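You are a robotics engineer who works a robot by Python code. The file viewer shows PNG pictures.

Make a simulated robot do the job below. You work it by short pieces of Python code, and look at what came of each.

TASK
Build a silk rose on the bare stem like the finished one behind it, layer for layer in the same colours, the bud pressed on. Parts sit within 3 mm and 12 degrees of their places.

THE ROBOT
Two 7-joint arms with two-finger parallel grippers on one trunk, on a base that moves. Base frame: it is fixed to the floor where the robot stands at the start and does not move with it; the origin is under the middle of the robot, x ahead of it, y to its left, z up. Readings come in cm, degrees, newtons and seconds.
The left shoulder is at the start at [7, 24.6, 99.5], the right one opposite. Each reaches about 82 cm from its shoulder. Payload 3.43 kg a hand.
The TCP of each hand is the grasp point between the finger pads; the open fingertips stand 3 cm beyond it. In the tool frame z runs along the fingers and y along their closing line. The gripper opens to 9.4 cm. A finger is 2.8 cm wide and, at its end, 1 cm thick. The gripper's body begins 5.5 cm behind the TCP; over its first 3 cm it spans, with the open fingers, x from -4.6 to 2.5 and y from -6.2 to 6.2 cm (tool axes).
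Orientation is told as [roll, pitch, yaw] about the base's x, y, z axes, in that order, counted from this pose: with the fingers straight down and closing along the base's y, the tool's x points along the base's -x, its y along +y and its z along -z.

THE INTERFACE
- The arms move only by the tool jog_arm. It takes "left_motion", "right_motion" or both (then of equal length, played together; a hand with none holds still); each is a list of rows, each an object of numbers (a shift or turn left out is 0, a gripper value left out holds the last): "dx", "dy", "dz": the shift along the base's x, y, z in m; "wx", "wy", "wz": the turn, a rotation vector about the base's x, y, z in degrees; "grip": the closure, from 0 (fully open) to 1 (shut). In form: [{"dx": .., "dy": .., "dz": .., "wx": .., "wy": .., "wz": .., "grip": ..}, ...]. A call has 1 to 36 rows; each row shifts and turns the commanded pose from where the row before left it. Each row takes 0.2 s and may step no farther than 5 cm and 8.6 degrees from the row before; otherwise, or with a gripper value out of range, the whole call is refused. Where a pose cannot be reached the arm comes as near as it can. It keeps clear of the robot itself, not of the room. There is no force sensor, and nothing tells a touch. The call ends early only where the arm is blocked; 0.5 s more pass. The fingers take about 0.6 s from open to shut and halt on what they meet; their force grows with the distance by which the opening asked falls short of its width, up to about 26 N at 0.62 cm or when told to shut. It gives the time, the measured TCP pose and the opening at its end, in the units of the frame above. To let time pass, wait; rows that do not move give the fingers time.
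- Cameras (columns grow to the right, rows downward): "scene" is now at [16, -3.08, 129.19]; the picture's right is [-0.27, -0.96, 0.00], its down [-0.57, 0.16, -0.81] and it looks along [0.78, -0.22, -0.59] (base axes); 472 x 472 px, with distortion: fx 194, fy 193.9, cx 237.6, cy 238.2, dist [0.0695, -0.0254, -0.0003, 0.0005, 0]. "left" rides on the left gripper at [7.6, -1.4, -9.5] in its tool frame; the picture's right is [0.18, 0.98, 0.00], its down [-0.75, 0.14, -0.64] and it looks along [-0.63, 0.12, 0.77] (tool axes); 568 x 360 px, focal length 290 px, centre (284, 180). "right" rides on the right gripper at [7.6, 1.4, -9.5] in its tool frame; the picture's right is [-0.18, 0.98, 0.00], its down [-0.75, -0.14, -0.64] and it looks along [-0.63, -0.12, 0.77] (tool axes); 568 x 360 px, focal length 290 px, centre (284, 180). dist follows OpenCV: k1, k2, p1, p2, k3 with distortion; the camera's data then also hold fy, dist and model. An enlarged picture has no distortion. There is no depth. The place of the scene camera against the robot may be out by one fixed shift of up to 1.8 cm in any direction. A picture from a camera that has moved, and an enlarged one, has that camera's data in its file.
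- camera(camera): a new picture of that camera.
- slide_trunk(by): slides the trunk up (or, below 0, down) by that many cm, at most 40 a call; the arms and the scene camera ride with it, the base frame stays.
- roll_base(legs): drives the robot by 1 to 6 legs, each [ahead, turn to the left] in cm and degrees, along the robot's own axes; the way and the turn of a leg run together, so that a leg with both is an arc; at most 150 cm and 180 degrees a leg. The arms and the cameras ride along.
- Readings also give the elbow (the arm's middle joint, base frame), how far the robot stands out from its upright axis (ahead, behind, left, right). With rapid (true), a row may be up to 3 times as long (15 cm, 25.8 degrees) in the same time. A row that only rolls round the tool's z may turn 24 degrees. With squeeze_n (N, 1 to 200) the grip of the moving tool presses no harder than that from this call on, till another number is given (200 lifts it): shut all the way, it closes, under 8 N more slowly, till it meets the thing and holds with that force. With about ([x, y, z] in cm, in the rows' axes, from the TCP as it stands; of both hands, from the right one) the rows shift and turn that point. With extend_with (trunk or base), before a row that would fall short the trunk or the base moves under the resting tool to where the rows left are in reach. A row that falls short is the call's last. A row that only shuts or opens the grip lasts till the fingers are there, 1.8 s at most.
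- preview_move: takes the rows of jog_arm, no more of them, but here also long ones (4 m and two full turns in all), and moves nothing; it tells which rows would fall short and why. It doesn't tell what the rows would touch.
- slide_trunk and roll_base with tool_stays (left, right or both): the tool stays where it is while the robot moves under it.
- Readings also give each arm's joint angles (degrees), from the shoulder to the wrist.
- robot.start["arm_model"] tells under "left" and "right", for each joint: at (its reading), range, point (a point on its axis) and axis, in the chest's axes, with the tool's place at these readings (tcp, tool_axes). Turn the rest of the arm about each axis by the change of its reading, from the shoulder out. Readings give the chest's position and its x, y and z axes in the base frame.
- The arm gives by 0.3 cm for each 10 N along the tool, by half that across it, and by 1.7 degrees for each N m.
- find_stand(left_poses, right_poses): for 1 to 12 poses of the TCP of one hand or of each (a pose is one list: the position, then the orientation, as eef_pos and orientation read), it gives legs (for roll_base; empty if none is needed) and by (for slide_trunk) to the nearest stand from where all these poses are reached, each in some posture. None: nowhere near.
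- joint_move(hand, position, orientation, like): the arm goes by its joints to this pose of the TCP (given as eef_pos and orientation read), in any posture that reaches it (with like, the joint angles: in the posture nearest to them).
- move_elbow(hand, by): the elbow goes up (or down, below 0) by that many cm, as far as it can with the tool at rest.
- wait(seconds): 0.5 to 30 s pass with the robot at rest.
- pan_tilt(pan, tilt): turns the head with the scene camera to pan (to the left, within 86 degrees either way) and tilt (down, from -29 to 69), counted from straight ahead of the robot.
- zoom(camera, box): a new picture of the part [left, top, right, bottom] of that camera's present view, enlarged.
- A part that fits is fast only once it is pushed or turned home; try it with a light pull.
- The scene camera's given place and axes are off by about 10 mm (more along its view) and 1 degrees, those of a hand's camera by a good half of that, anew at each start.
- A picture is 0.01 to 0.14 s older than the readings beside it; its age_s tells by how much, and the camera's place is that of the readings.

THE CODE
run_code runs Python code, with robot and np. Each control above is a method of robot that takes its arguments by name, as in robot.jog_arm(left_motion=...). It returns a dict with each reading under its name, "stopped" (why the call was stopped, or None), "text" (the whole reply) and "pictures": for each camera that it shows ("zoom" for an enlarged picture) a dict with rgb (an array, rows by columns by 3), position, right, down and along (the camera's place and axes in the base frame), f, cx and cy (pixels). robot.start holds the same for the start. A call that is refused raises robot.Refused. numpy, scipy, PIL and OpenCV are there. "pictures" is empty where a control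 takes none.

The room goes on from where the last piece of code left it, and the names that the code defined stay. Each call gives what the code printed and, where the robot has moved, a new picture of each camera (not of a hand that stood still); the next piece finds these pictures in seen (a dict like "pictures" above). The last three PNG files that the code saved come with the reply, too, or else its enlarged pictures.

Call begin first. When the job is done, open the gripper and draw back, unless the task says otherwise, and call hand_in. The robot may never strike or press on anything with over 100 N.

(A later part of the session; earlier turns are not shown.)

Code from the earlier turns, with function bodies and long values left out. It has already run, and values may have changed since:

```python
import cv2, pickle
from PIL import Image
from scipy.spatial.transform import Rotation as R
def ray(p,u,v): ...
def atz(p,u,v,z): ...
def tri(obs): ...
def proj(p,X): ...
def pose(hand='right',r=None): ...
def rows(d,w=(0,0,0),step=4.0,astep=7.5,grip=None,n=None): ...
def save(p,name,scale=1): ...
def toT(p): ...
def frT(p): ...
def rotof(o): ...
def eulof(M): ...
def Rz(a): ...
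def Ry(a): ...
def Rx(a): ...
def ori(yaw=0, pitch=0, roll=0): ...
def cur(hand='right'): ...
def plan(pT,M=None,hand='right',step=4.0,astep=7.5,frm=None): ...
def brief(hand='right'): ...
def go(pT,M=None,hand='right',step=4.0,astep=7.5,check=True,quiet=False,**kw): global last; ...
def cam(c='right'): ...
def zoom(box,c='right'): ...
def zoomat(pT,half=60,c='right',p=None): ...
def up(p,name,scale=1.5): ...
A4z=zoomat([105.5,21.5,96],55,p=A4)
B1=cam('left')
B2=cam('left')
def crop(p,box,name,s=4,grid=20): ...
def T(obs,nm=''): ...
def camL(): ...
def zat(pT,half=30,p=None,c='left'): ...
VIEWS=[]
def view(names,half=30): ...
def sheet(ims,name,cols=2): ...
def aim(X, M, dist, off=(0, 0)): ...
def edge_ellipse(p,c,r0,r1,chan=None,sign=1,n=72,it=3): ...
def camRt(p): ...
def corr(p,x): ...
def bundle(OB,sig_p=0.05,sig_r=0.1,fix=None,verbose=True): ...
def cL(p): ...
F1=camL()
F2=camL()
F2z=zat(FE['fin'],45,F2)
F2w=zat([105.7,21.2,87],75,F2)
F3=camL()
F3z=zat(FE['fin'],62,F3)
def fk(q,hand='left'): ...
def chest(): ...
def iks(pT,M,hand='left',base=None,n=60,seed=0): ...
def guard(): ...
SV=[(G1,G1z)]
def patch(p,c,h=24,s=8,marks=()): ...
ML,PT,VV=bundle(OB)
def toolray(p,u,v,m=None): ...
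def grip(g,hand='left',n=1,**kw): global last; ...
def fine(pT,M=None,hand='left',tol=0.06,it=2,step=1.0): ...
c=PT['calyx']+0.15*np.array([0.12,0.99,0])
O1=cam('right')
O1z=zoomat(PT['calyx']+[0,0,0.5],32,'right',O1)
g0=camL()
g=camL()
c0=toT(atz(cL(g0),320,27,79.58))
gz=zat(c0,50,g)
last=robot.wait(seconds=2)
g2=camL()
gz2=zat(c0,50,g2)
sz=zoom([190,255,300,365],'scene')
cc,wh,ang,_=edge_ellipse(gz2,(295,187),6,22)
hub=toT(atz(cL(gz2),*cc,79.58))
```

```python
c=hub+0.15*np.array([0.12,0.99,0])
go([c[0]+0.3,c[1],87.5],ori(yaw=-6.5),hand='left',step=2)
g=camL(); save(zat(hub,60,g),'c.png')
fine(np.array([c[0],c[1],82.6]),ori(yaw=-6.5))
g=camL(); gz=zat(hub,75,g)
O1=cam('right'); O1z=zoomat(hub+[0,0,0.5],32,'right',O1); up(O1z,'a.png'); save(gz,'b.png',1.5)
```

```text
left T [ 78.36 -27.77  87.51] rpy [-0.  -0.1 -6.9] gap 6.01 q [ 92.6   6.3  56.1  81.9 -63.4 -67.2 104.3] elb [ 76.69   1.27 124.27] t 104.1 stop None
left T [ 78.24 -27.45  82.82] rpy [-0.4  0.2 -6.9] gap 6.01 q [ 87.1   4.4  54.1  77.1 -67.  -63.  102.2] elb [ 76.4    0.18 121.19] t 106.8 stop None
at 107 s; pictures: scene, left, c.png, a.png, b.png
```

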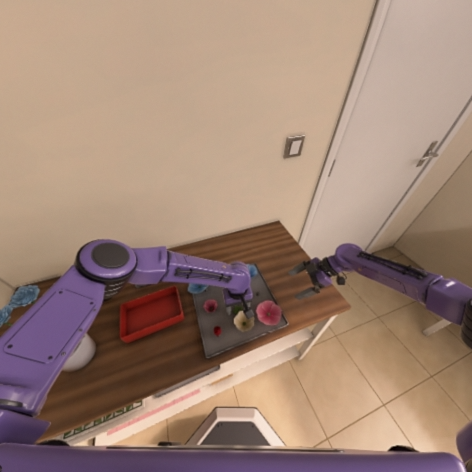

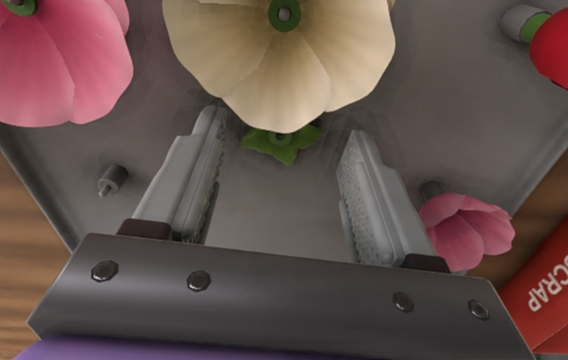

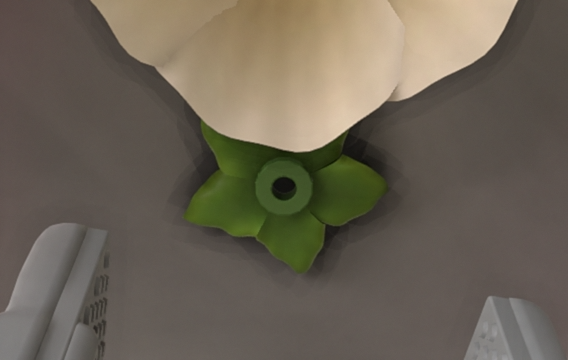

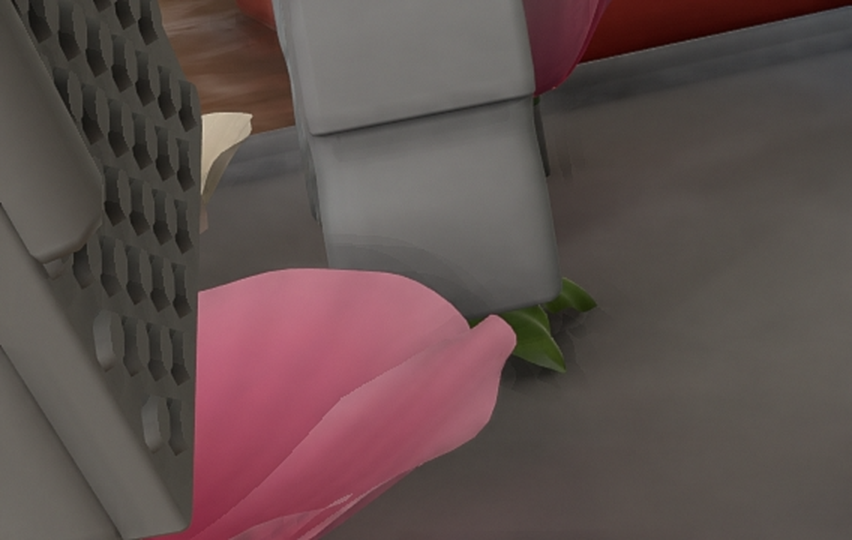

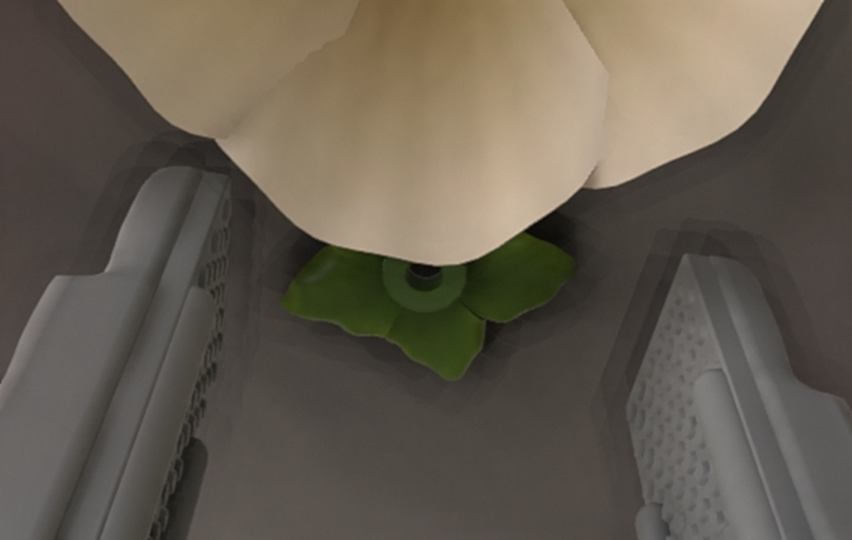

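```python
def jog(dT,wT=(0,0,0),hand='left',step=1.0,n=None,quiet=False,**kw):
    global last
    last=robot.jog_arm(**{hand+'_motion':rows(frT(dT),frT(wT),step=step,n=n)},**kw)
    if last['stopped']: print(last['text'])
    if not quiet: brief(hand)
jog([-0.1,-0.05,-0.7],step=0.4)
s1=zoomat(hub+[0,0,0],30,'right'); 
jog([0,0,-0.35],step=0.2)
s2=zoomat(hub+[0,0,0],30,'right'); 
g=camL(); gz=zat(hub,75,g)
sheet([s1['rgb'][::-1,::-1],s2['rgb'][::-1,::-1],gz],'a.png')
```

```text
left T [ 78.11 -27.56  82.13] rpy [-0.5  0.3 -6.8] gap 6.01 q [ 86.2   3.8  53.6  76.  -67.3 -62.3 101.9] elb [ 76.41  -0.26 120.54] t 107.7 stop None
left T [ 78.07 -27.6   81.78] rpy [-0.4  0.1 -6.9] gap 6.01 q [ 85.8   3.5  53.5  75.5 -67.4 -62.  101.6] elb [ 76.39  -0.45 120.57] t 108.5 stop None
at 109 s; pictures: scene, left, a.png
```

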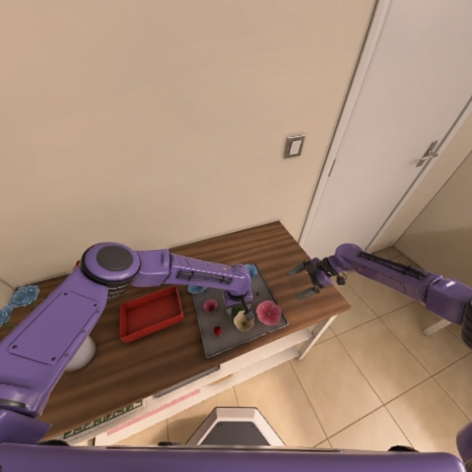

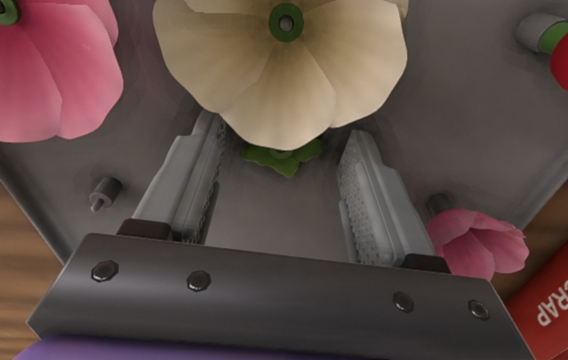

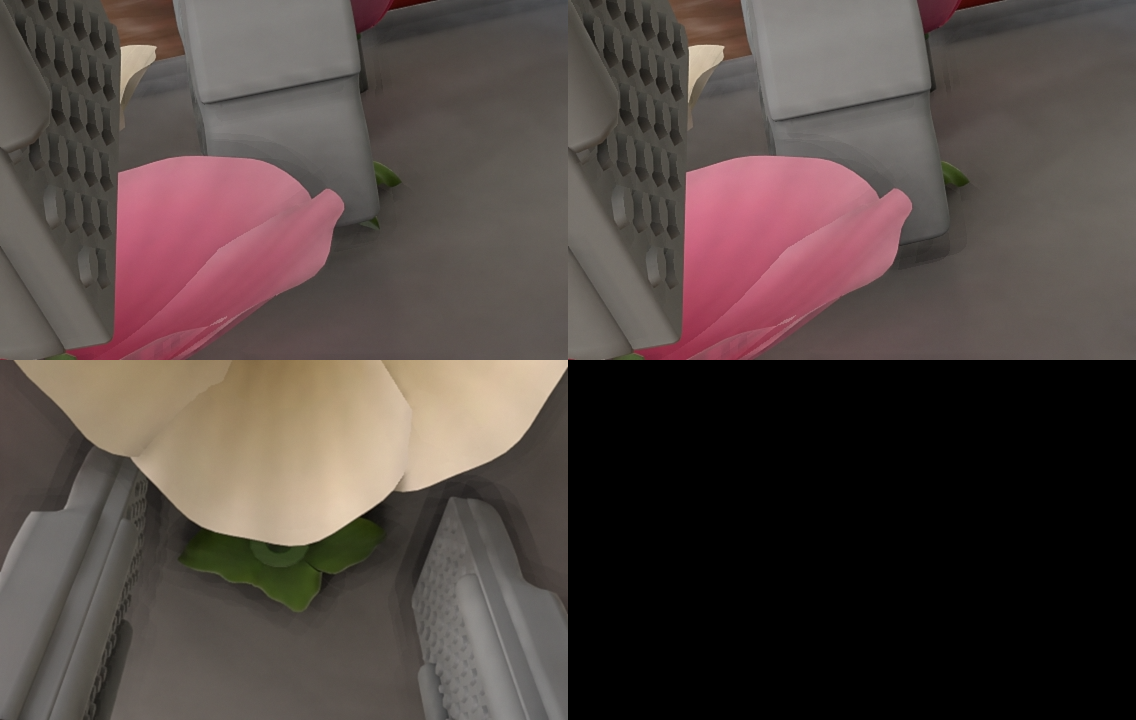

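```python
def shift(a,b,box):
    l,t,r_,bt=box
    A=cv2.cvtColor(a['rgb'],cv2.COLOR_RGB2GRAY).astype(np.float32);B=cv2.cvtColor(b['rgb'],cv2.COLOR_RGB2GRAY).astype(np.float32)
    res=cv2.matchTemplate(B,A[t:bt,l:r_],cv2.TM_CCOEFF_NORMED); y,x=np.unravel_index(res.argmax(),res.shape)
    def sub(m,c,p): return 0.5*(m-p)/(m-2*c+p)
    return np.array([x+sub(*res[y,x-1:x+2])-l,y+sub(*res[y-1:y+2,x])-t]),res.max()
box=[568-375,360-135,568-185,360-70]
prev=s2; ims=[]
for k in range(3):
    jog([0,0,-0.12]); s=zoomat(hub,30,'right'); 
    sh,q_=shift(s2,s,box); ref,_=shift(s2,s,[568-300,360-260,568-130,360-200]); print(sh,q_,ref); ims.append(s['rgb'][::-1,::-1])
sheet(ims,'a.png')
```

```text
left T [ 78.04 -27.64  81.67] rpy [-0.4  0.1 -6.9] gap 6.01 q [ 85.6   3.4  53.4  75.3 -67.4 -61.9 101.6] elb [ 76.2   -0.34 120.56] t 109.0 stop None
[-1.63 -6.76] 0.9848028 [ 0.09 -0.91]
left T [ 78.   -27.52  81.51] rpy [-0.4  0.1 -6.9] gap 6.01 q [ 85.4   3.3  53.3  75.  -67.5 -61.8 101.4] elb [ 76.16  -0.73 120.37] t 109.6 stop None
[ -3.81 -12.79] 0.9678857 [ 0.15 -0.86]
left T [ 78.   -27.52  81.5 ] rpy [-0.4  0.1 -6.9] gap 6.01 q [ 85.4   3.3  53.3  75.  -67.5 -61.8 101.4] elb [ 76.16  -0.73 120.37] t 109.9 stop None
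[ -3.87 -13.36] 0.96060014 [-0.01 -0.03]
at 110 s; pictures: scene, a.png
```

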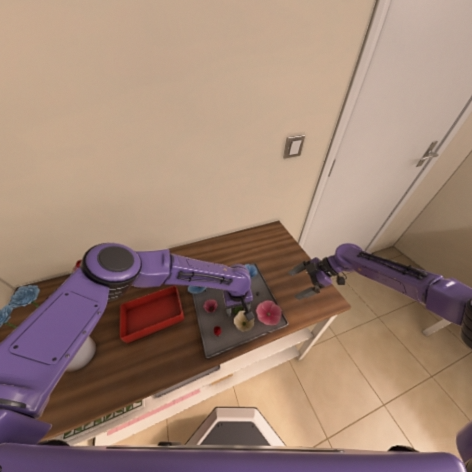

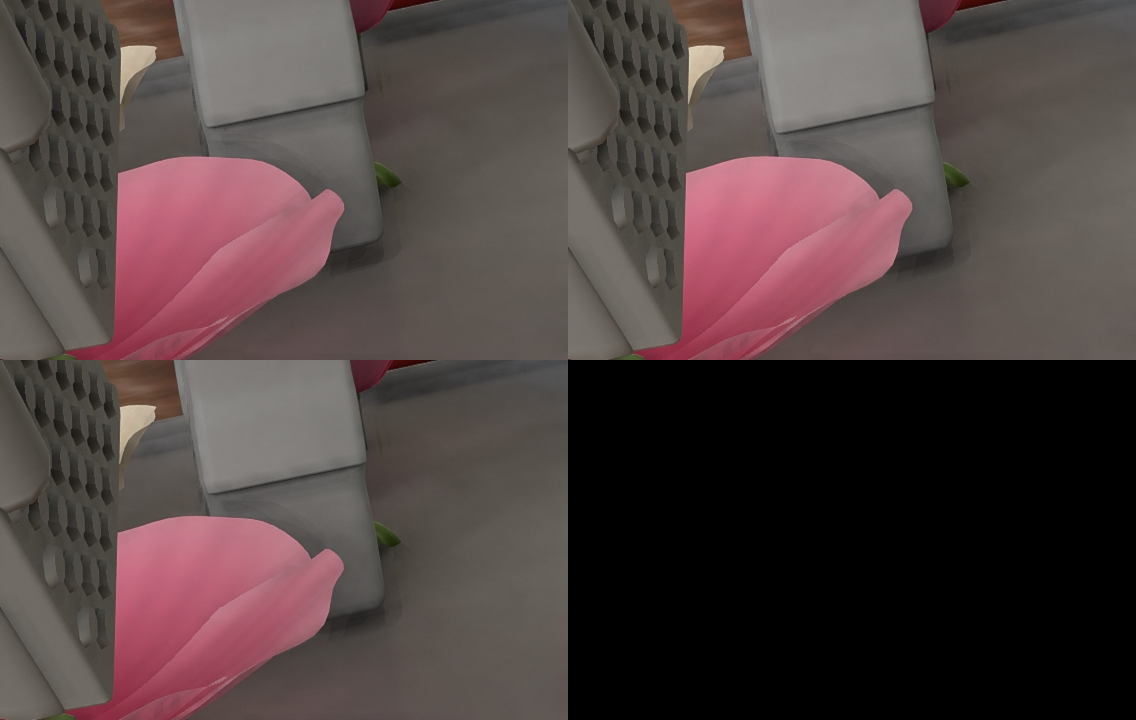

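```python
last=robot.wait(seconds=0.6); brief('left')
s=zoomat(hub,30,'right'); sh,q_=shift(s2,s,box); print(sh,q_); up(s,'a.png')
```

```text
left T [ 77.99 -27.52  81.5 ] rpy [-0.4  0.1 -6.9] gap 6.01 q [ 85.4   3.3  53.3  75.  -67.5 -61.8 101.4] elb [ 76.16  -0.73 120.37] t 110.5 stop None
[ -3.16 -13.95] 0.9679673
at 111 s; pictures: scene, a.png
```

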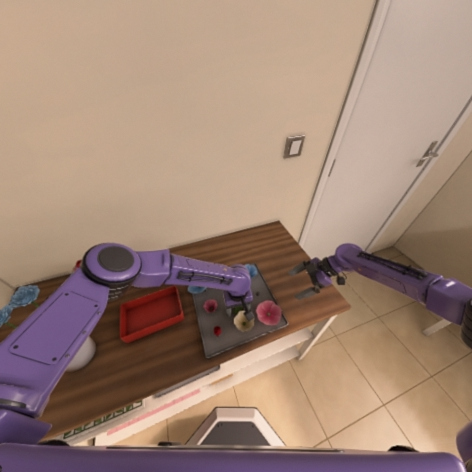

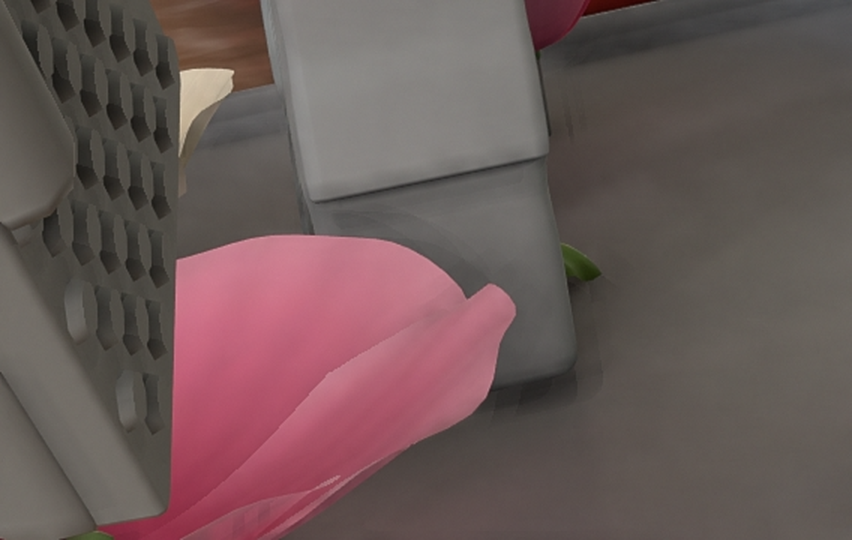

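```python
jog([0.04,0,0.14]); last=robot.wait(seconds=0.5); brief('left')
grip(1.0,squeeze_n=6); last=robot.wait(seconds=0.6); brief('left')
g=camL(); gz=zat(hub,75,g); s=zoomat(hub,30,'right')
sheet([s['rgb'][::-1,::-1],gz],'a.png')
```

```text
left T [ 78.24 -27.63  81.54] rpy [-0.4  0.1 -6.9] gap 6.01 q [ 85.5   3.3  53.3  75.1 -67.4 -61.8 101.5] elb [ 75.9   -0.45 120.17] t 111.1 stop None
left T [ 78.25 -27.63  81.56] rpy [-0.4  0.1 -6.9] gap 6.01 q [ 85.6   3.3  53.4  75.1 -67.4 -61.9 101.5] elb [ 75.9   -0.45 120.17] t 111.6 stop None
gap 4.11 None
left T [ 78.03 -27.53  81.69] rpy [-0.5  0.  -6.8] gap 4.11 q [ 85.8   3.3  53.4  75.2 -67.3 -62.  101.6] elb [ 76.05  -0.53 120.59] t 117.6 stop None
at 119 s; pictures: scene, left, a.png
```

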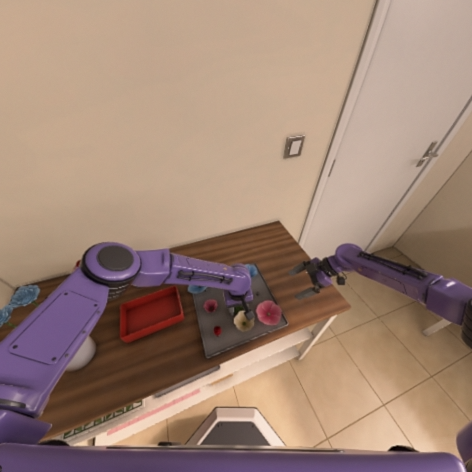

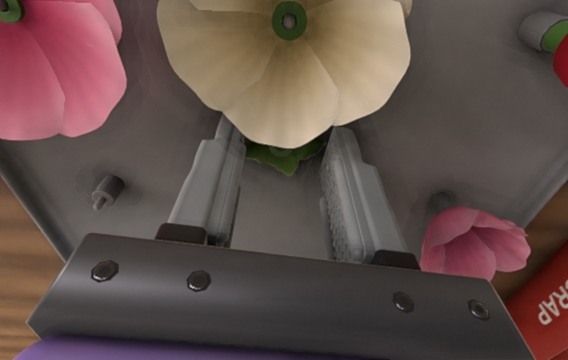

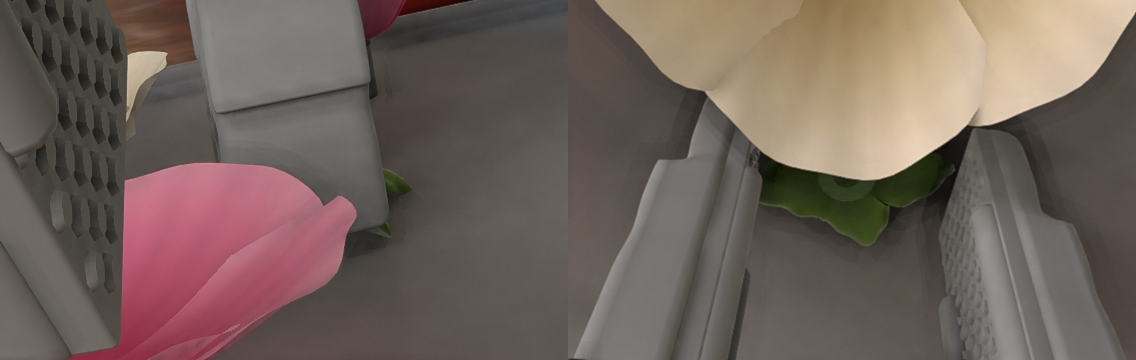

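```python
jog([0,0,0.5],step=0.25); jog([3.5,-0.4,0.3],step=0.7)
g=camL(); gz=zat(toT(g['tcp'])+[0,0,-2.5],70,g); s=zoomat(toT(g['tcp'])+[0,0,-2.8],30,'right')
sheet([s['rgb'][::-1,::-1],gz],'a.png')
```

```text
left T [ 78.15 -27.55  82.18] rpy [-0.5  0.3 -6.9] gap 2.48 q [ 86.4   3.4  53.4  75.6 -66.4 -62.3 101.4] elb [ 76.02  -0.37 120.75] t 122.9 stop None
left T [ 81.66 -28.15  82.3 ] rpy [-0.2  0.3 -6.8] gap 1.1 q [ 84.2   3.2  55.6  67.6 -63.3 -65.1  94.7] elb [ 75.93  -0.58 119.78] t 124.8 stop None
at 125 s; pictures: scene, left, a.png
```

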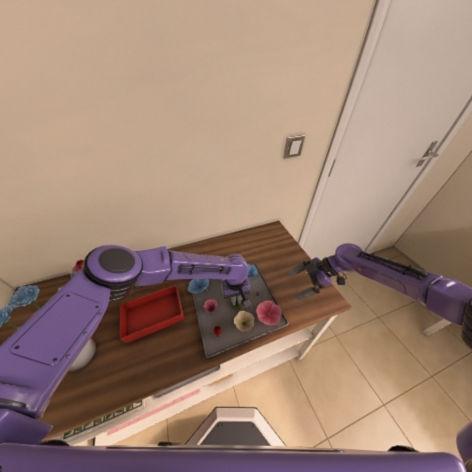

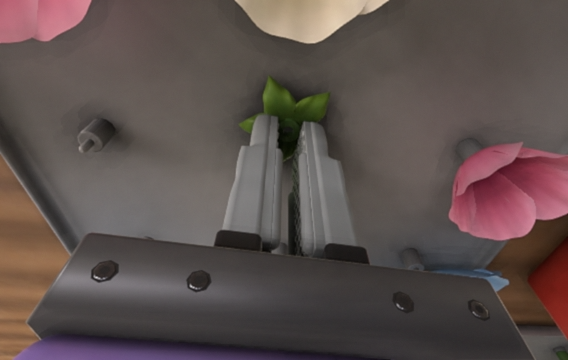

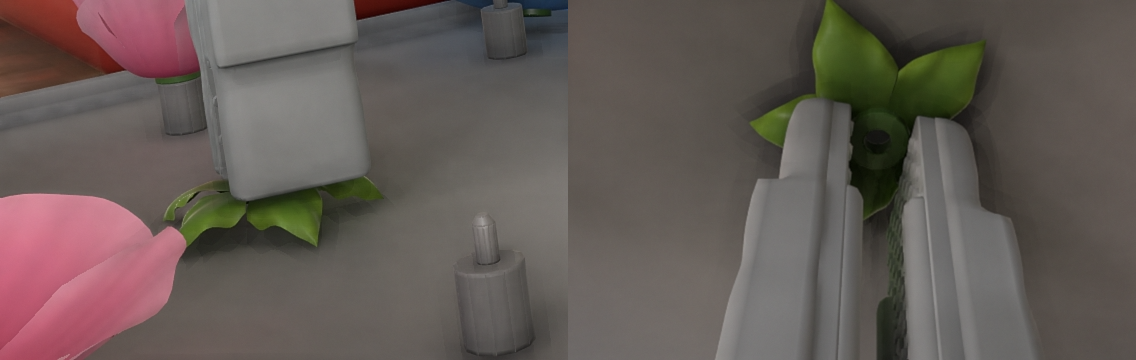

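```python
jog([0,0,1.0],step=0.3); jog([0,0,3.0],step=1)
g=camL(); gz=zat(toT(g['tcp'])+[0,0,-2.9],60,g); s=zoomat(toT(g['tcp'])+[0,0,-3],30,'right')
sheet([s['rgb'][::-1,::-1],gz],'a.png')
```

```text
left T [ 81.64 -27.96  83.36] rpy [-0.3  0.2 -6.8] gap 1.1 q [ 85.8   3.7  55.5  69.3 -62.6 -65.5  95.4] elb [ 76.01  -0.36 121.  ] t 126.0 stop None
left T [ 81.69 -28.09  86.24] rpy [-0.2  0.2 -6.8] gap 1.1 q [ 89.1   4.6  55.6  72.4 -60.7 -66.7  96.5] elb [ 76.74   0.13 123.31] t 127.2 stop None
at 127 s; pictures: scene, left, a.png
```

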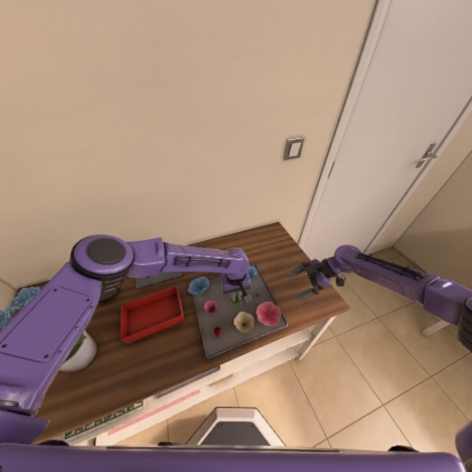

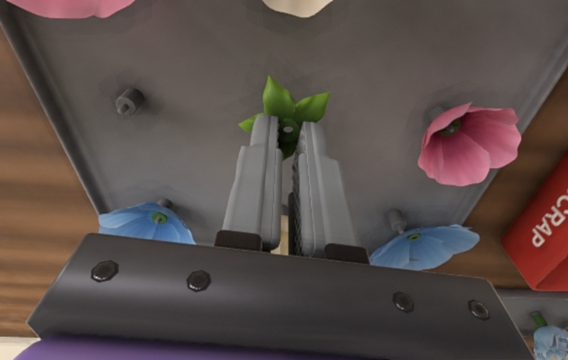

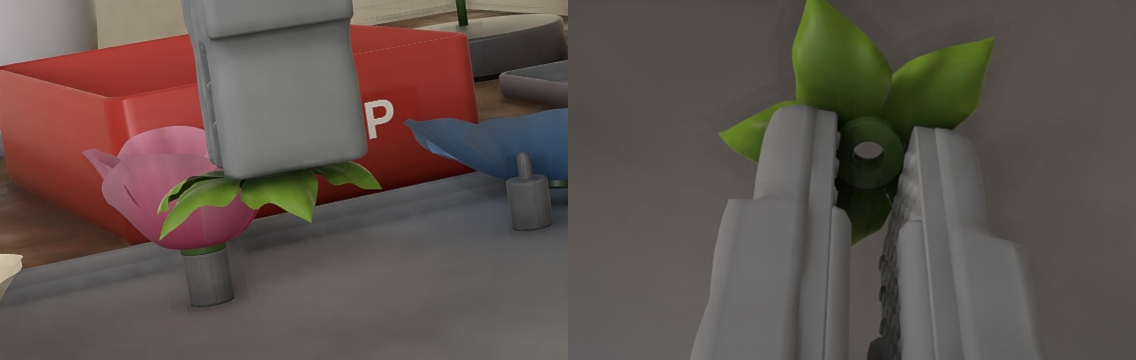

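```python
def ptool(p,Xt):  # project tool-frame point with corrected camera
    return proj(cL(p),p['tcp']+p['R']@np.array(Xt,float))
def ztool(Xt,half=30):
    g=camL(); u,v=ptool(g,Xt); hw=half*568/360
    return zoom([u-hw,v-half,u+hw,v+half],'left')
def attool(p,u,v,z):
    o,d=toolray(p,u,v); return o+d*(z-o[2])/d[2]
def circ(p,Xt,r,n=40,axis=(0,0,1)):
    a=np.array(axis,float);a/=np.linalg.norm(a);e1=np.cross(a,[0,1,0]);e1/=np.linalg.norm(e1);e2=np.cross(a,e1)
    return np.array([ptool(p,np.array(Xt)+r*(np.cos(t)*e1+np.sin(t)*e2)) for t in np.linspace(0,2*np.pi,n,endpoint=False)])
def show(p,name,pts=(),box=None,s=2,gain=1.0,gamma=1.0):
    im=p['rgb'];l,t,r_,b=box or (0,0,im.shape[1],im.shape[0])
    im=np.array(Image.fromarray(im).crop((l,t,r_,b)).resize(((r_-l)*s,(b-t)*s),Image.BICUBIC)).astype(float)
    im=np.clip(255*(im/255*gain)**gamma,0,255).astype(np.uint8)
    cols=[(255,0,0),(0,255,255),(255,255,0),(255,0,255),(255,255,255)]
    for k,P_ in enumerate(pts):
        for m in np.atleast_2d(P_): cv2.circle(im,(int(round((m[0]-l+.5)*s-.5)),int(round((m[1]-t+.5)*s-.5))),1 if len(np.atleast_2d(P_))>1 else 3,cols[k%5],-1)
    if name: Image.fromarray(im).save(name)
    return im
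h0=attool(gz,300,156,2.72); print(h0)
hz=ztool(h0); 
show(hz,'a.png',[circ(hz,h0,0.25),circ(hz,h0,0.58),circ(hz,h0+[0,0,0.3],0.25)],box=(184,80,384,280),s=5,gain=2.5,gamma=0.8)
```

```text
[0.68 0.07 2.72]
at 127 s; pictures: a.png
```

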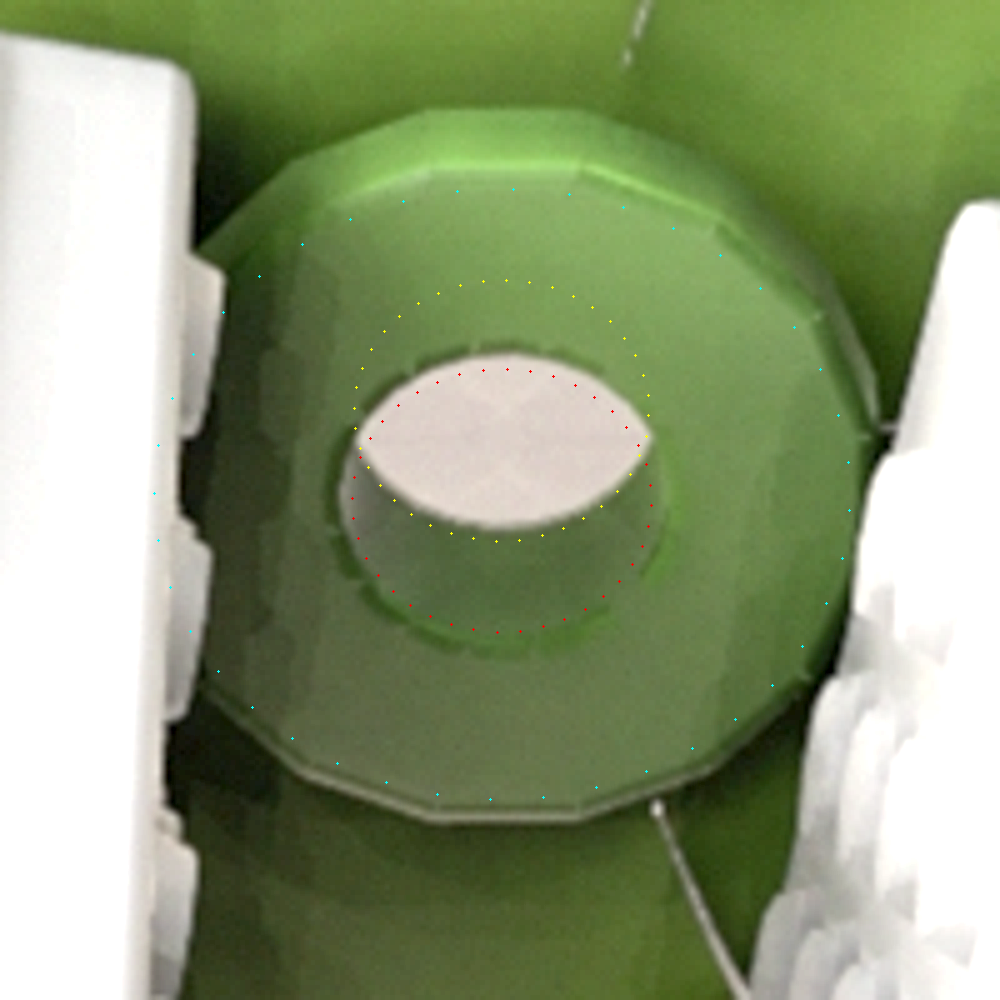

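```python
h0=attool(hz,284.2,178.4,2.72); print(h0)
for uv in [(426,38),(151,133),(242,-2)]:
    X=attool(gz,*uv,3.62); d=toT(gz['R']@(X-h0)); print(np.hypot(*d[:2]),np.degrees(np.arctan2(d[1],d[0]))%72)
# model's stem leaves and calyx tips
FIN=np.array([105.73,20.9,0])
def rel(X,c=FIN): d=X-c; return round(np.hypot(*d[:2]),2),round(np.degrees(np.arctan2(d[1],d[0])),1)
print('model dark leaf',rel(T([(cL(F2z),1014-568,6),(cL(F3z),867/2,94/2),(cL(F2w),377,500-360)])),' bare dark leaf',rel(PT['leafL'],PT['tip']))
for uv in [(386,490),(484,516),(582,470)]:
    u,v=567-uv[0]/1.5,359-uv[1]/1.5
    c_=toT(atz(A4z,567-487/1.5,359-470/1.5,90.5))
    print(rel(toT(atz(A4z,u,v,90.5))),rel(toT(atz(A4z,u,v,90.5)),c_),c_)
def to_stem(yaw,z=102):
    go([82,-15,103],ori(yaw=-10),hand='left',step=3,quiet=True); guard()
    for tg,yw in [([82,0,111],-5),([82,12,114],5),([82,24,114],10),([80,34,113],yaw),([81,43,110],yaw)]:
        go(tg,ori(yaw=yw),hand='left',step=3); guard()
def from_stem():
    p=toT(cur('left')[0]); go([p[0],p[1],106],None,hand='left',step=2,quiet=True)
    for tg,yw in [([80,42,110],15),([80,33,112],15),([82,24,113],10),([83,12,113],5),([82,0,110],-5),([82,-15,102],-10)]:
        go(tg,ori(yaw=yw),hand='left',step=3,quiet=True); guard()
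    brief('left')
go([82,-26,95],ori(yaw=-7),hand='left',step=2.5)
to_stem(10)
```

```text
[0.7  0.06 2.72]
2.620613258256978 60.90021483829128
2.6181203703271 59.432383144823135
2.489158058525534 61.739066787130525
 [100.06  19.9   86.56] [0.05 0.06 0.04]
model dark leaf (np.float64(5.76), np.float64(-170.0))  bare dark leaf (np.float64(5.79), np.float64(84.5))
(np.float64(2.27), np.float64(152.6)) (np.float64(2.59), np.float64(155.4)) [106.07  20.87  90.5 ]
(np.float64(2.21), np.float64(-119.2)) (np.float64(2.37), np.float64(-126.8)) [106.07  20.87  90.5 ]
(np.float64(2.73), np.float64(-43.7)) (np.float64(2.47), np.float64(-48.6)) [106.07  20.87  90.5 ]
left T [ 81.9  -25.94  95.14] rpy [-0.3  0.2 -6.8] gap 1.1 q [100.6  12.8  58.6  85.6 -55.3 -73.2 100.4] elb [ 77.19   3.57 128.98] t 128.5 stop None
left T [ 82.19   0.07 110.86] rpy [ 0.  -0.1 -5.2] gap 1.1 q [136.2  66.1  48.6 124.  -44.3 -99.   95.8] elb [ 68.52  30.61 133.57] t 131.9 stop None
left T [ 81.8   12.05 114.15] rpy [-0.1 -0.2  5. ] gap 1.1 q [ 151.8   94.    44.5  126.8  -34.4 -132.8  109.5] elb [ 61.31  36.83 124.09] t 133.5 stop None
left T [ 82.03  23.99 114.23] rpy [-0.1  0.4 10. ] gap 1.1 q [ 132.8  109.    69.8  119.7  -26.7 -152.8  107.7] elb [ 55.16  38.28 119.3 ] t 134.9 stop None
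left T [ 80.16  33.98 112.83] rpy [ 0.1 -0.2  9.9] gap 1.1 q [ 118.9  119.    83.1  113.3  -36.4 -147.    83.8] elb [ 49.46  39.04 119.36] t 136.2 stop None
left T [ 80.76  42.98 109.85] rpy [ 0.2 -0.1  9.9] gap 1.1 q [ 122.6  120.1   80.    98.   -48.1 -142.5   63.1] elb [ 49.33  38.74 117.93] t 137.6 stop None
at 138 s; pictures: scene, left
```

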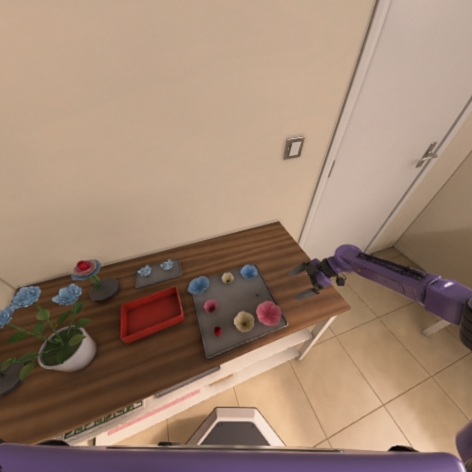

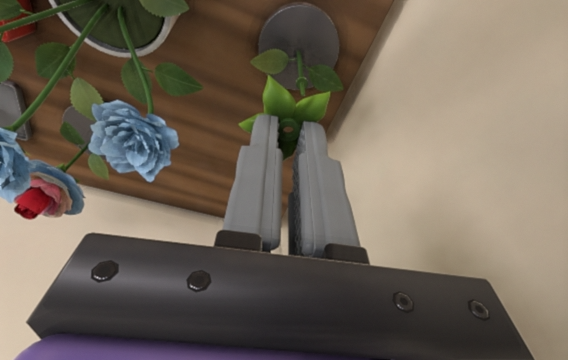

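```python
g=camL()
for uv in [(179,143),(170,162),(148,182),(150,113),(168,125),(133,140)]:
    print(uv,toT(atz(cL(g),*uv,102.3)))
T([(cL(g),179,143),(cL(B2),363,231)],'flowerL edge')
T([(cL(g),133,140),(cL(B2),337,236),(cL(B1),280,232)],'flowerL ctr')
last=robot.move_elbow(hand='left',by=7); brief('left')
TIP=PT['tip'].copy()
def tcp_for(Xt,target,M): return np.array(target)-toT(M@np.array(Xt))
M=ori(yaw=0)
hb=h0+[0,0,0.38]
go(tcp_for(hb,TIP+[-3.0,0,3.0],M),M,hand='left',step=2); guard()
g=camL(); gz=zat(TIP,70,g); show(gz,'a.png',[proj(cL(gz),frT(TIP))],s=2,gain=1.4)
```

```text
(179, 143) [ 86.33  37.13 102.3 ]
(170, 162) [ 88.25  36.72 102.3 ]
(148, 182) [ 90.85  35.32 102.3 ]
(150, 113) [ 84.65  35.05 102.3 ]
(168, 125) [ 85.14  36.25 102.3 ]
(133, 140) [ 87.21  34.07 102.3 ]
flowerL edge [ 86.86  37.03 101.18] [0.25 0.25]
flowerL ctr [ 87.56  33.94 101.74] [0.09 0.11 0.09]
left T [ 80.77  42.97 109.8 ] rpy [ 0.2 -0.2 10. ] gap 1.1 q [  93.   119.5   93.9   98.2  -50.4 -119.1   49.4] elb [ 47.68  39.43 124.73] t 138.9 stop None
left T [81.15 45.82 99.95] rpy [-0.3  0.  -0. ] gap 1.1 q [  98.9  118.2   75.7   90.8  -62.9 -100.8   24.9] elb [ 48.68  39.3  122.77] t 140.8 stop None
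at 141 s; pictures: scene, left, a.png
```

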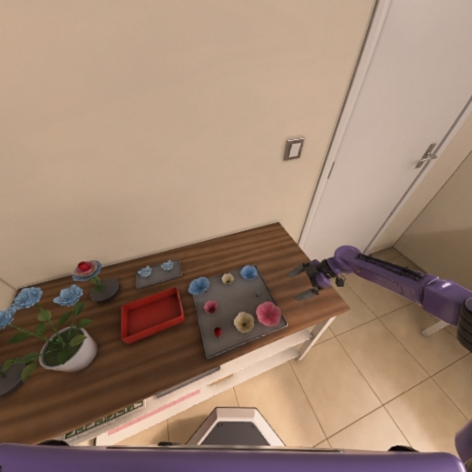

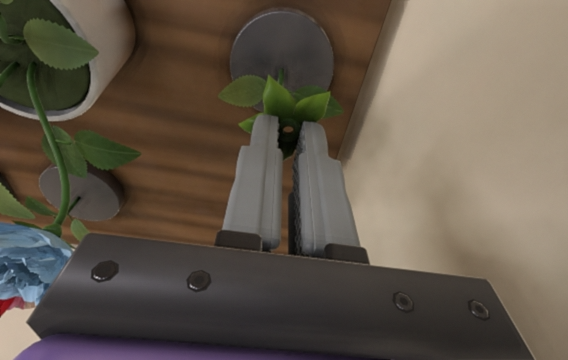

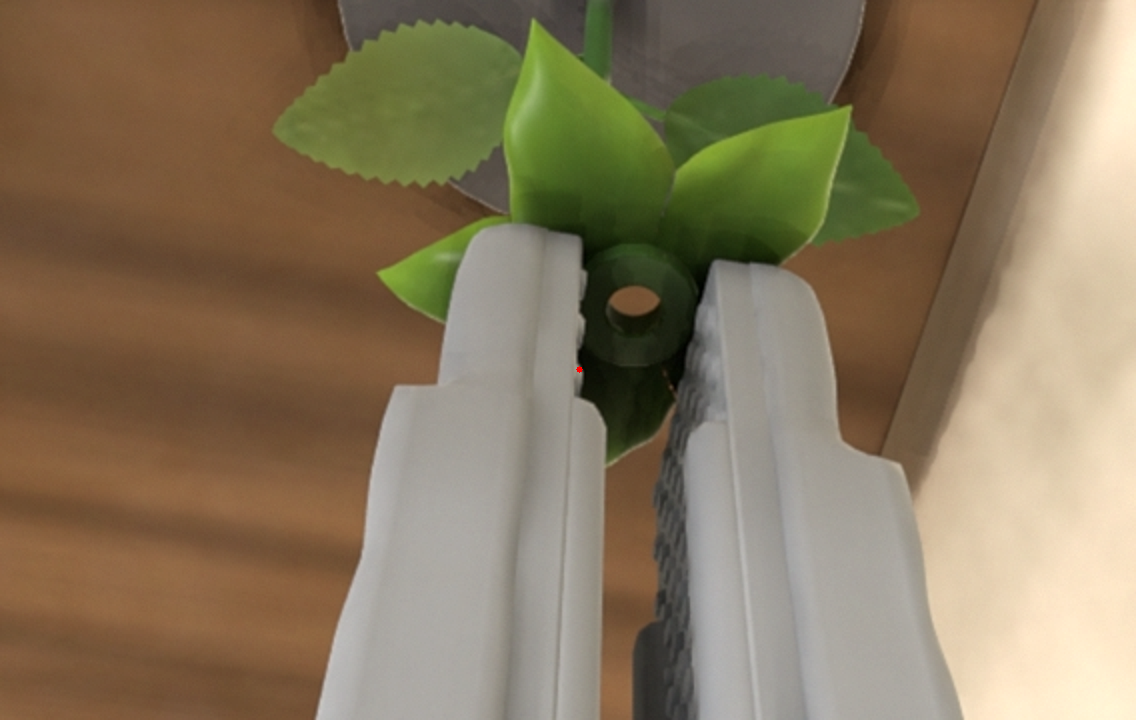

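```python
CAMT=toolray(g,284,180)[0]
def sight(htop,below,th=0.38):
    mid=htop+[0,0,th/2]; z=htop[2]+th+below
    return CAMT+(mid-CAMT)*(z-CAMT[2])/(mid[2]-CAMT[2])
def intool(XT,hand='left'):
    p,C=cur(hand); return C.T@(frT(XT)-p)
def settle(t=0.5):
    global last
    last=robot.wait(seconds=t)
St=sight(h0,0.6); print(St)
go(tcp_for(St,TIP+[0,0,1.0],M),M,hand='left',step=1.0)
go(tcp_for(St,TIP,M),M,hand='left',step=0.5); settle()
print('tip in tool by readings',intool(TIP))
hz=ztool(h0)
show(hz,'a.png',[circ(hz,h0,0.27),circ(hz,intool(TIP),0.1)],box=(184,80,384,280),s=5,gain=2.2,gamma=0.8)
```

```text
[0.25 0.16 3.7 ]
left T [83.65 45.39 98.58] rpy [ 0.2 -0.1  0. ] gap 1.1 q [ 99.3 113.   72.3  86.5 -63.9 -96.9  24.2] elb [ 50.98  39.26 123.09] t 142.1 stop None
left T [83.47 45.57 97.32] rpy [-0.1  0.2  0.1] gap 1.1 q [ 99.4 112.6  70.2  85.4 -64.2 -94.3  22.5] elb [ 51.18  39.   122.78] t 143.2 stop None
tip in tool by readings [0.14 0.09 3.57]
at 144 s; pictures: scene, left, a.png
```

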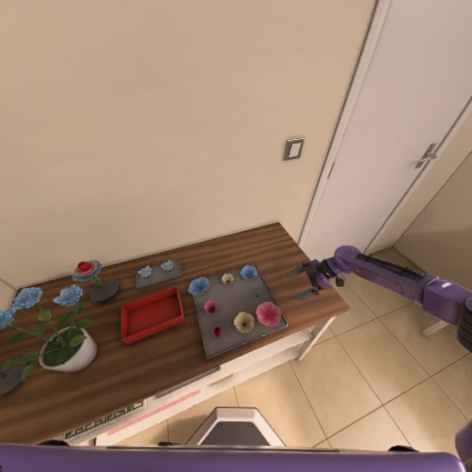

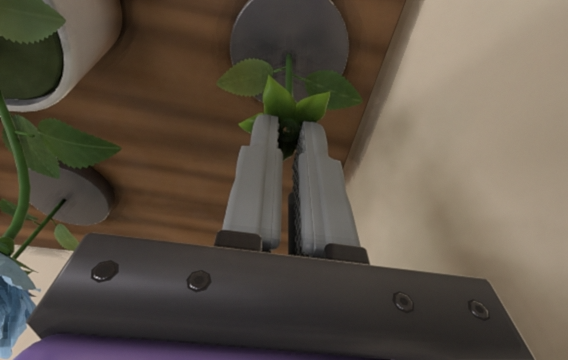

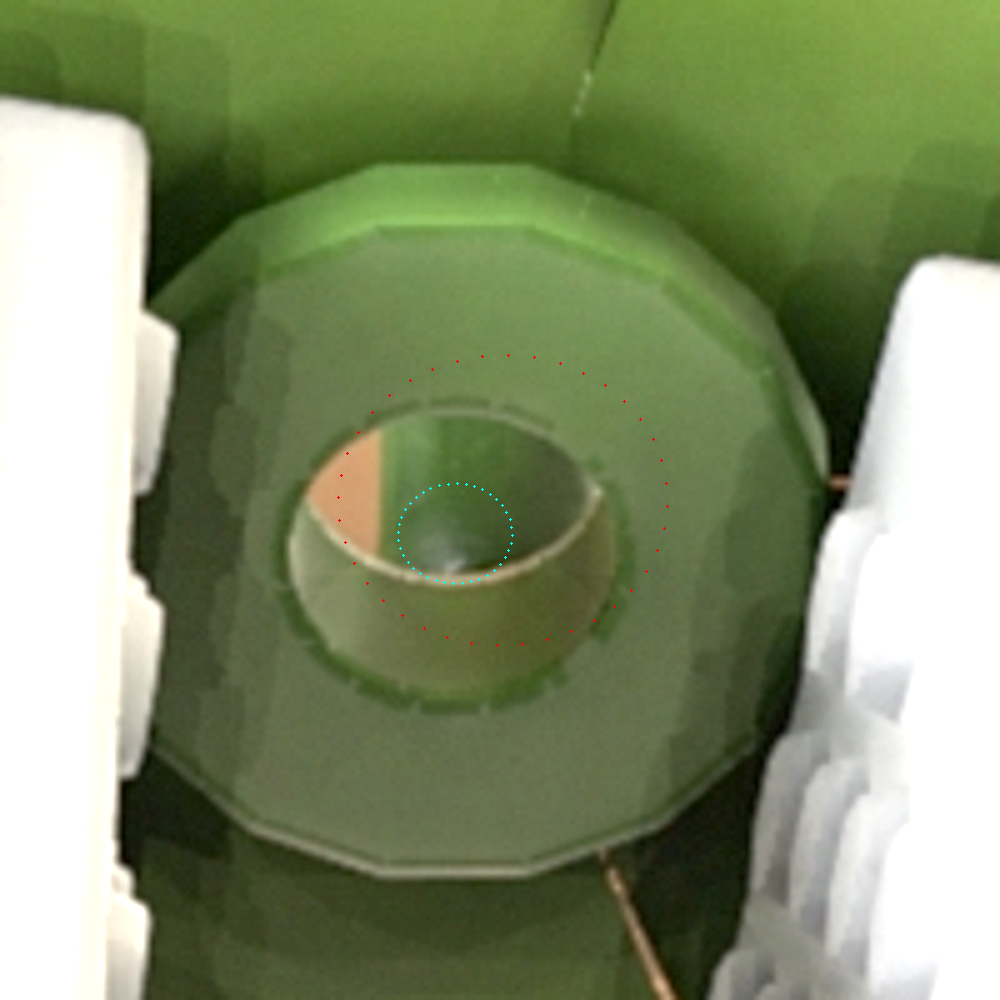

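```python
pics=[v['full'] for v in VIEWS]+[g_ for g_,z in SV]+[F1,F2,F3]
Cs=[];Ts=[]
for p in pics:
    C,o=camRt(p); Cs.append(p['R'].T@C); Ts.append(p['R'].T@(o-p['tcp']))
Ts=np.array(Ts); print(np.median(Ts,0),Ts.std(0)); print(Ts)
CT0=R.from_matrix(np.array(Cs)).mean().as_matrix(); TT0=np.median(Ts,0); print(CT0.T)
def tcam(p):
    q=dict(p); q.update(right=CT0[:,0],down=CT0[:,1],along=CT0[:,2],position=TT0); return corr(q,ML)
def toolray(p,u,v): return ray(tcam(p),u,v)
def ptool(p,Xt): return proj(tcam(p),Xt)
def tcp_of(p):
    C,o=camRt(p); Rm=C@CT0.T; return o-Rm@TT0,Rm
def intool_p(XT,p):
    t,Rm=tcp_of(p); return Rm.T@(frT(XT)-t)
CAMT=tcam(g)['position']; print(CAMT)
h0=attool(hz,184+452/5-.5,80+552/5-.5,2.72); print('hub',h0,'tip',intool_p(TIP,hz))
show(hz,'a.png',[circ(hz,h0,0.27),circ(hz,intool_p(TIP,hz),0.1),circ(hz,intool_p(TIP,hz)+[0,0,0.2],0.2)],box=(184,80,384,280),s=5,gain=2.2,gamma=0.8)
```

```text
[ 7.69 -1.41 -9.61] [0.08 0.09 0.08]
[[ 7.73 -1.19 -9.52]
 [ 7.69 -1.51 -9.52]
 [ 7.68 -1.38 -9.57]
 [ 7.56 -1.39 -9.64]
 [ 7.73 -1.53 -9.61]
 [ 7.68 -1.3  -9.75]
 [ 7.86 -1.51 -9.68]
 [ 7.73 -1.46 -9.49]
 [ 7.67 -1.47 -9.56]
 [ 7.6  -1.4  -9.67]
 [ 7.72 -1.43 -9.7 ]
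 [ 7.71 -1.41 -9.67]
 [ 7.66 -1.46 -9.53]
 [ 7.78 -1.41 -9.56]
 [ 7.57 -1.46 -9.76]
 [ 7.66 -1.28 -9.62]
 [ 7.85 -1.34 -9.56]]
[[ 0.18  0.98  0.  ]
 [-0.75  0.14 -0.64]
 [-0.63  0.12  0.77]]
[ 7.78 -1.38 -9.78]
hub [0.71 0.01 2.72] tip [0.23 0.11 3.63]
at 144 s; pictures: a.png
```

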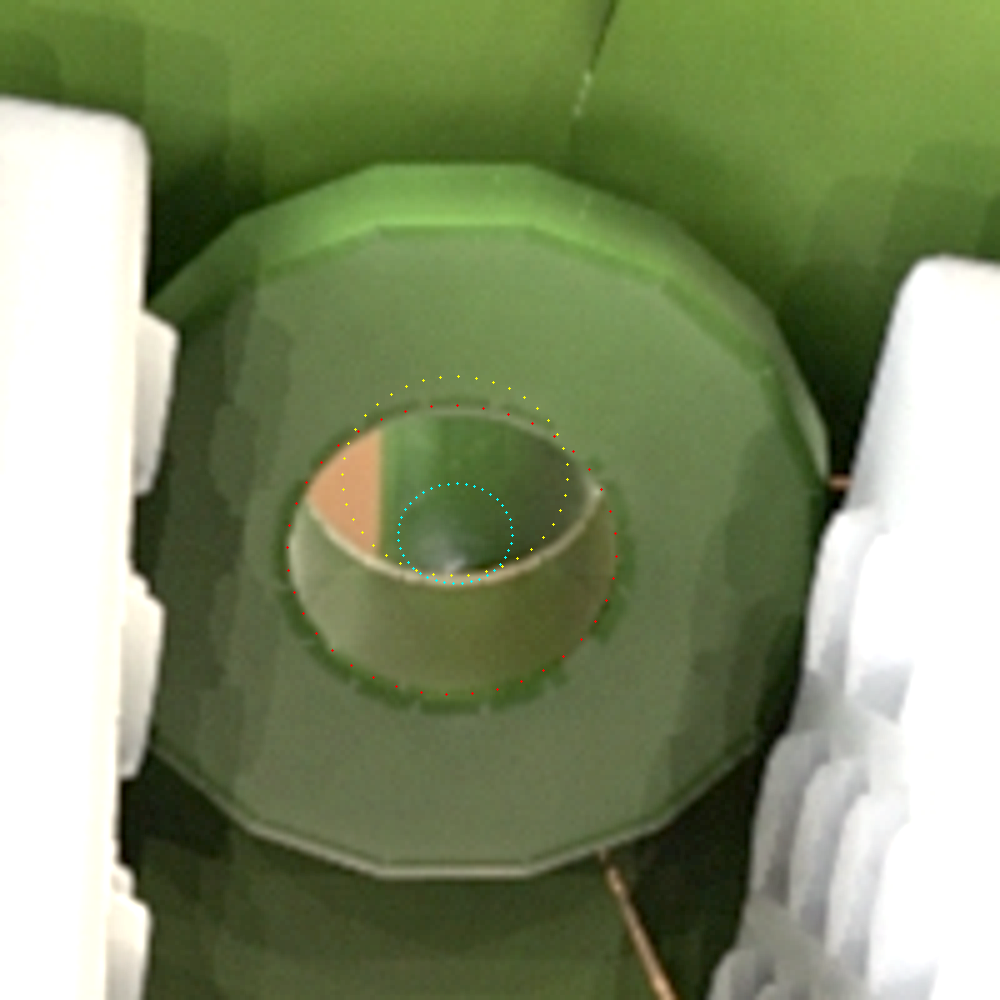

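```python
EST=[];CUM=np.zeros(3)
def note_est(p):
    EST.append(intool(TIP)-CUM); EST.append(intool_p(TIP,p)-CUM)
def tjog(dtip,step=0.3):
    # move the hand so that the tip shifts by dtip in the tool frame
    global CUM
    p,C=cur('left'); jog(toT(-C@np.array(dtip,float)),step=step,quiet=True); settle(); CUM=CUM+np.array(dtip,float)
def look(Xc,name='a.png',gain=2.2,extra=()):
    z=ztool(Xc); note_est(z); e=np.mean(EST,0)+CUM
    print('tip est',e,'sd',np.std(EST,0),'n',len(EST),'last',EST[-2]+CUM,EST[-1]+CUM,'gap',last['left_finger_gap'])
    im=show(z,name,[circ(z,Xc,0.27),circ(z,e,0.1)]+list(extra),box=(204,100,364,260),s=5,gain=gain,gamma=0.8); return z,e,im
def pk(z,x,y,zt): return attool(z,204+x/5-.5,100+y/5-.5,zt)
note_est(hz)
tjog([0.22,0,0]); hz,e,_=look(h0)
```

```text
tip est [0.41 0.17 3.57] sd [0.04 0.07 0.04] n 4 last [0.36 0.24 3.51] [0.46 0.24 3.57] gap 1.1
at 145 s; pictures: scene, a.png
```

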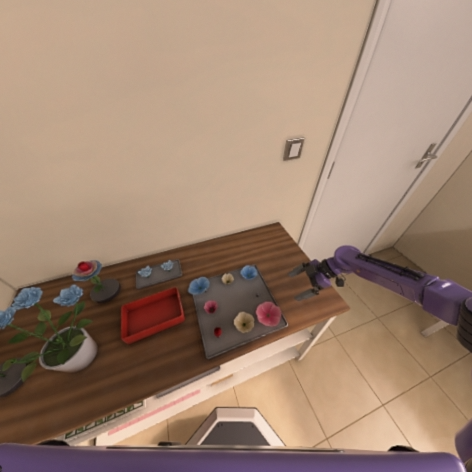

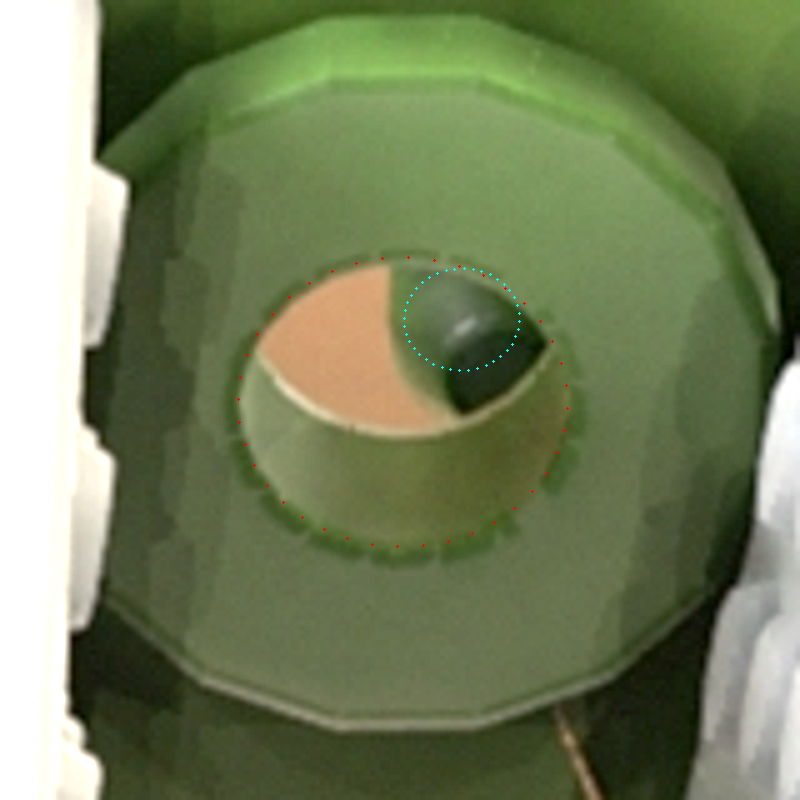

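```python
t=pk(hz,502,380,e[2]); print(t)
d=np.r_[h0[:2]-t[:2],0]; print(d)
tjog(d); tjog([0,0,-0.32])
tt=t+d+[0,0,-0.32]
hz,e,im1=look(h0,extra=[circ(hz,tt,0.1)])
```

```text
[0.3  0.26 3.57]
[ 0.4  -0.26  0.  ]
tip est [ 0.85 -0.07  3.21] sd [0.06 0.07 0.09] n 6 last [0.93 0.   3.25] [ 0.9  -0.11  3.03] gap 1.1
at 147 s; pictures: scene, left, a.png
```

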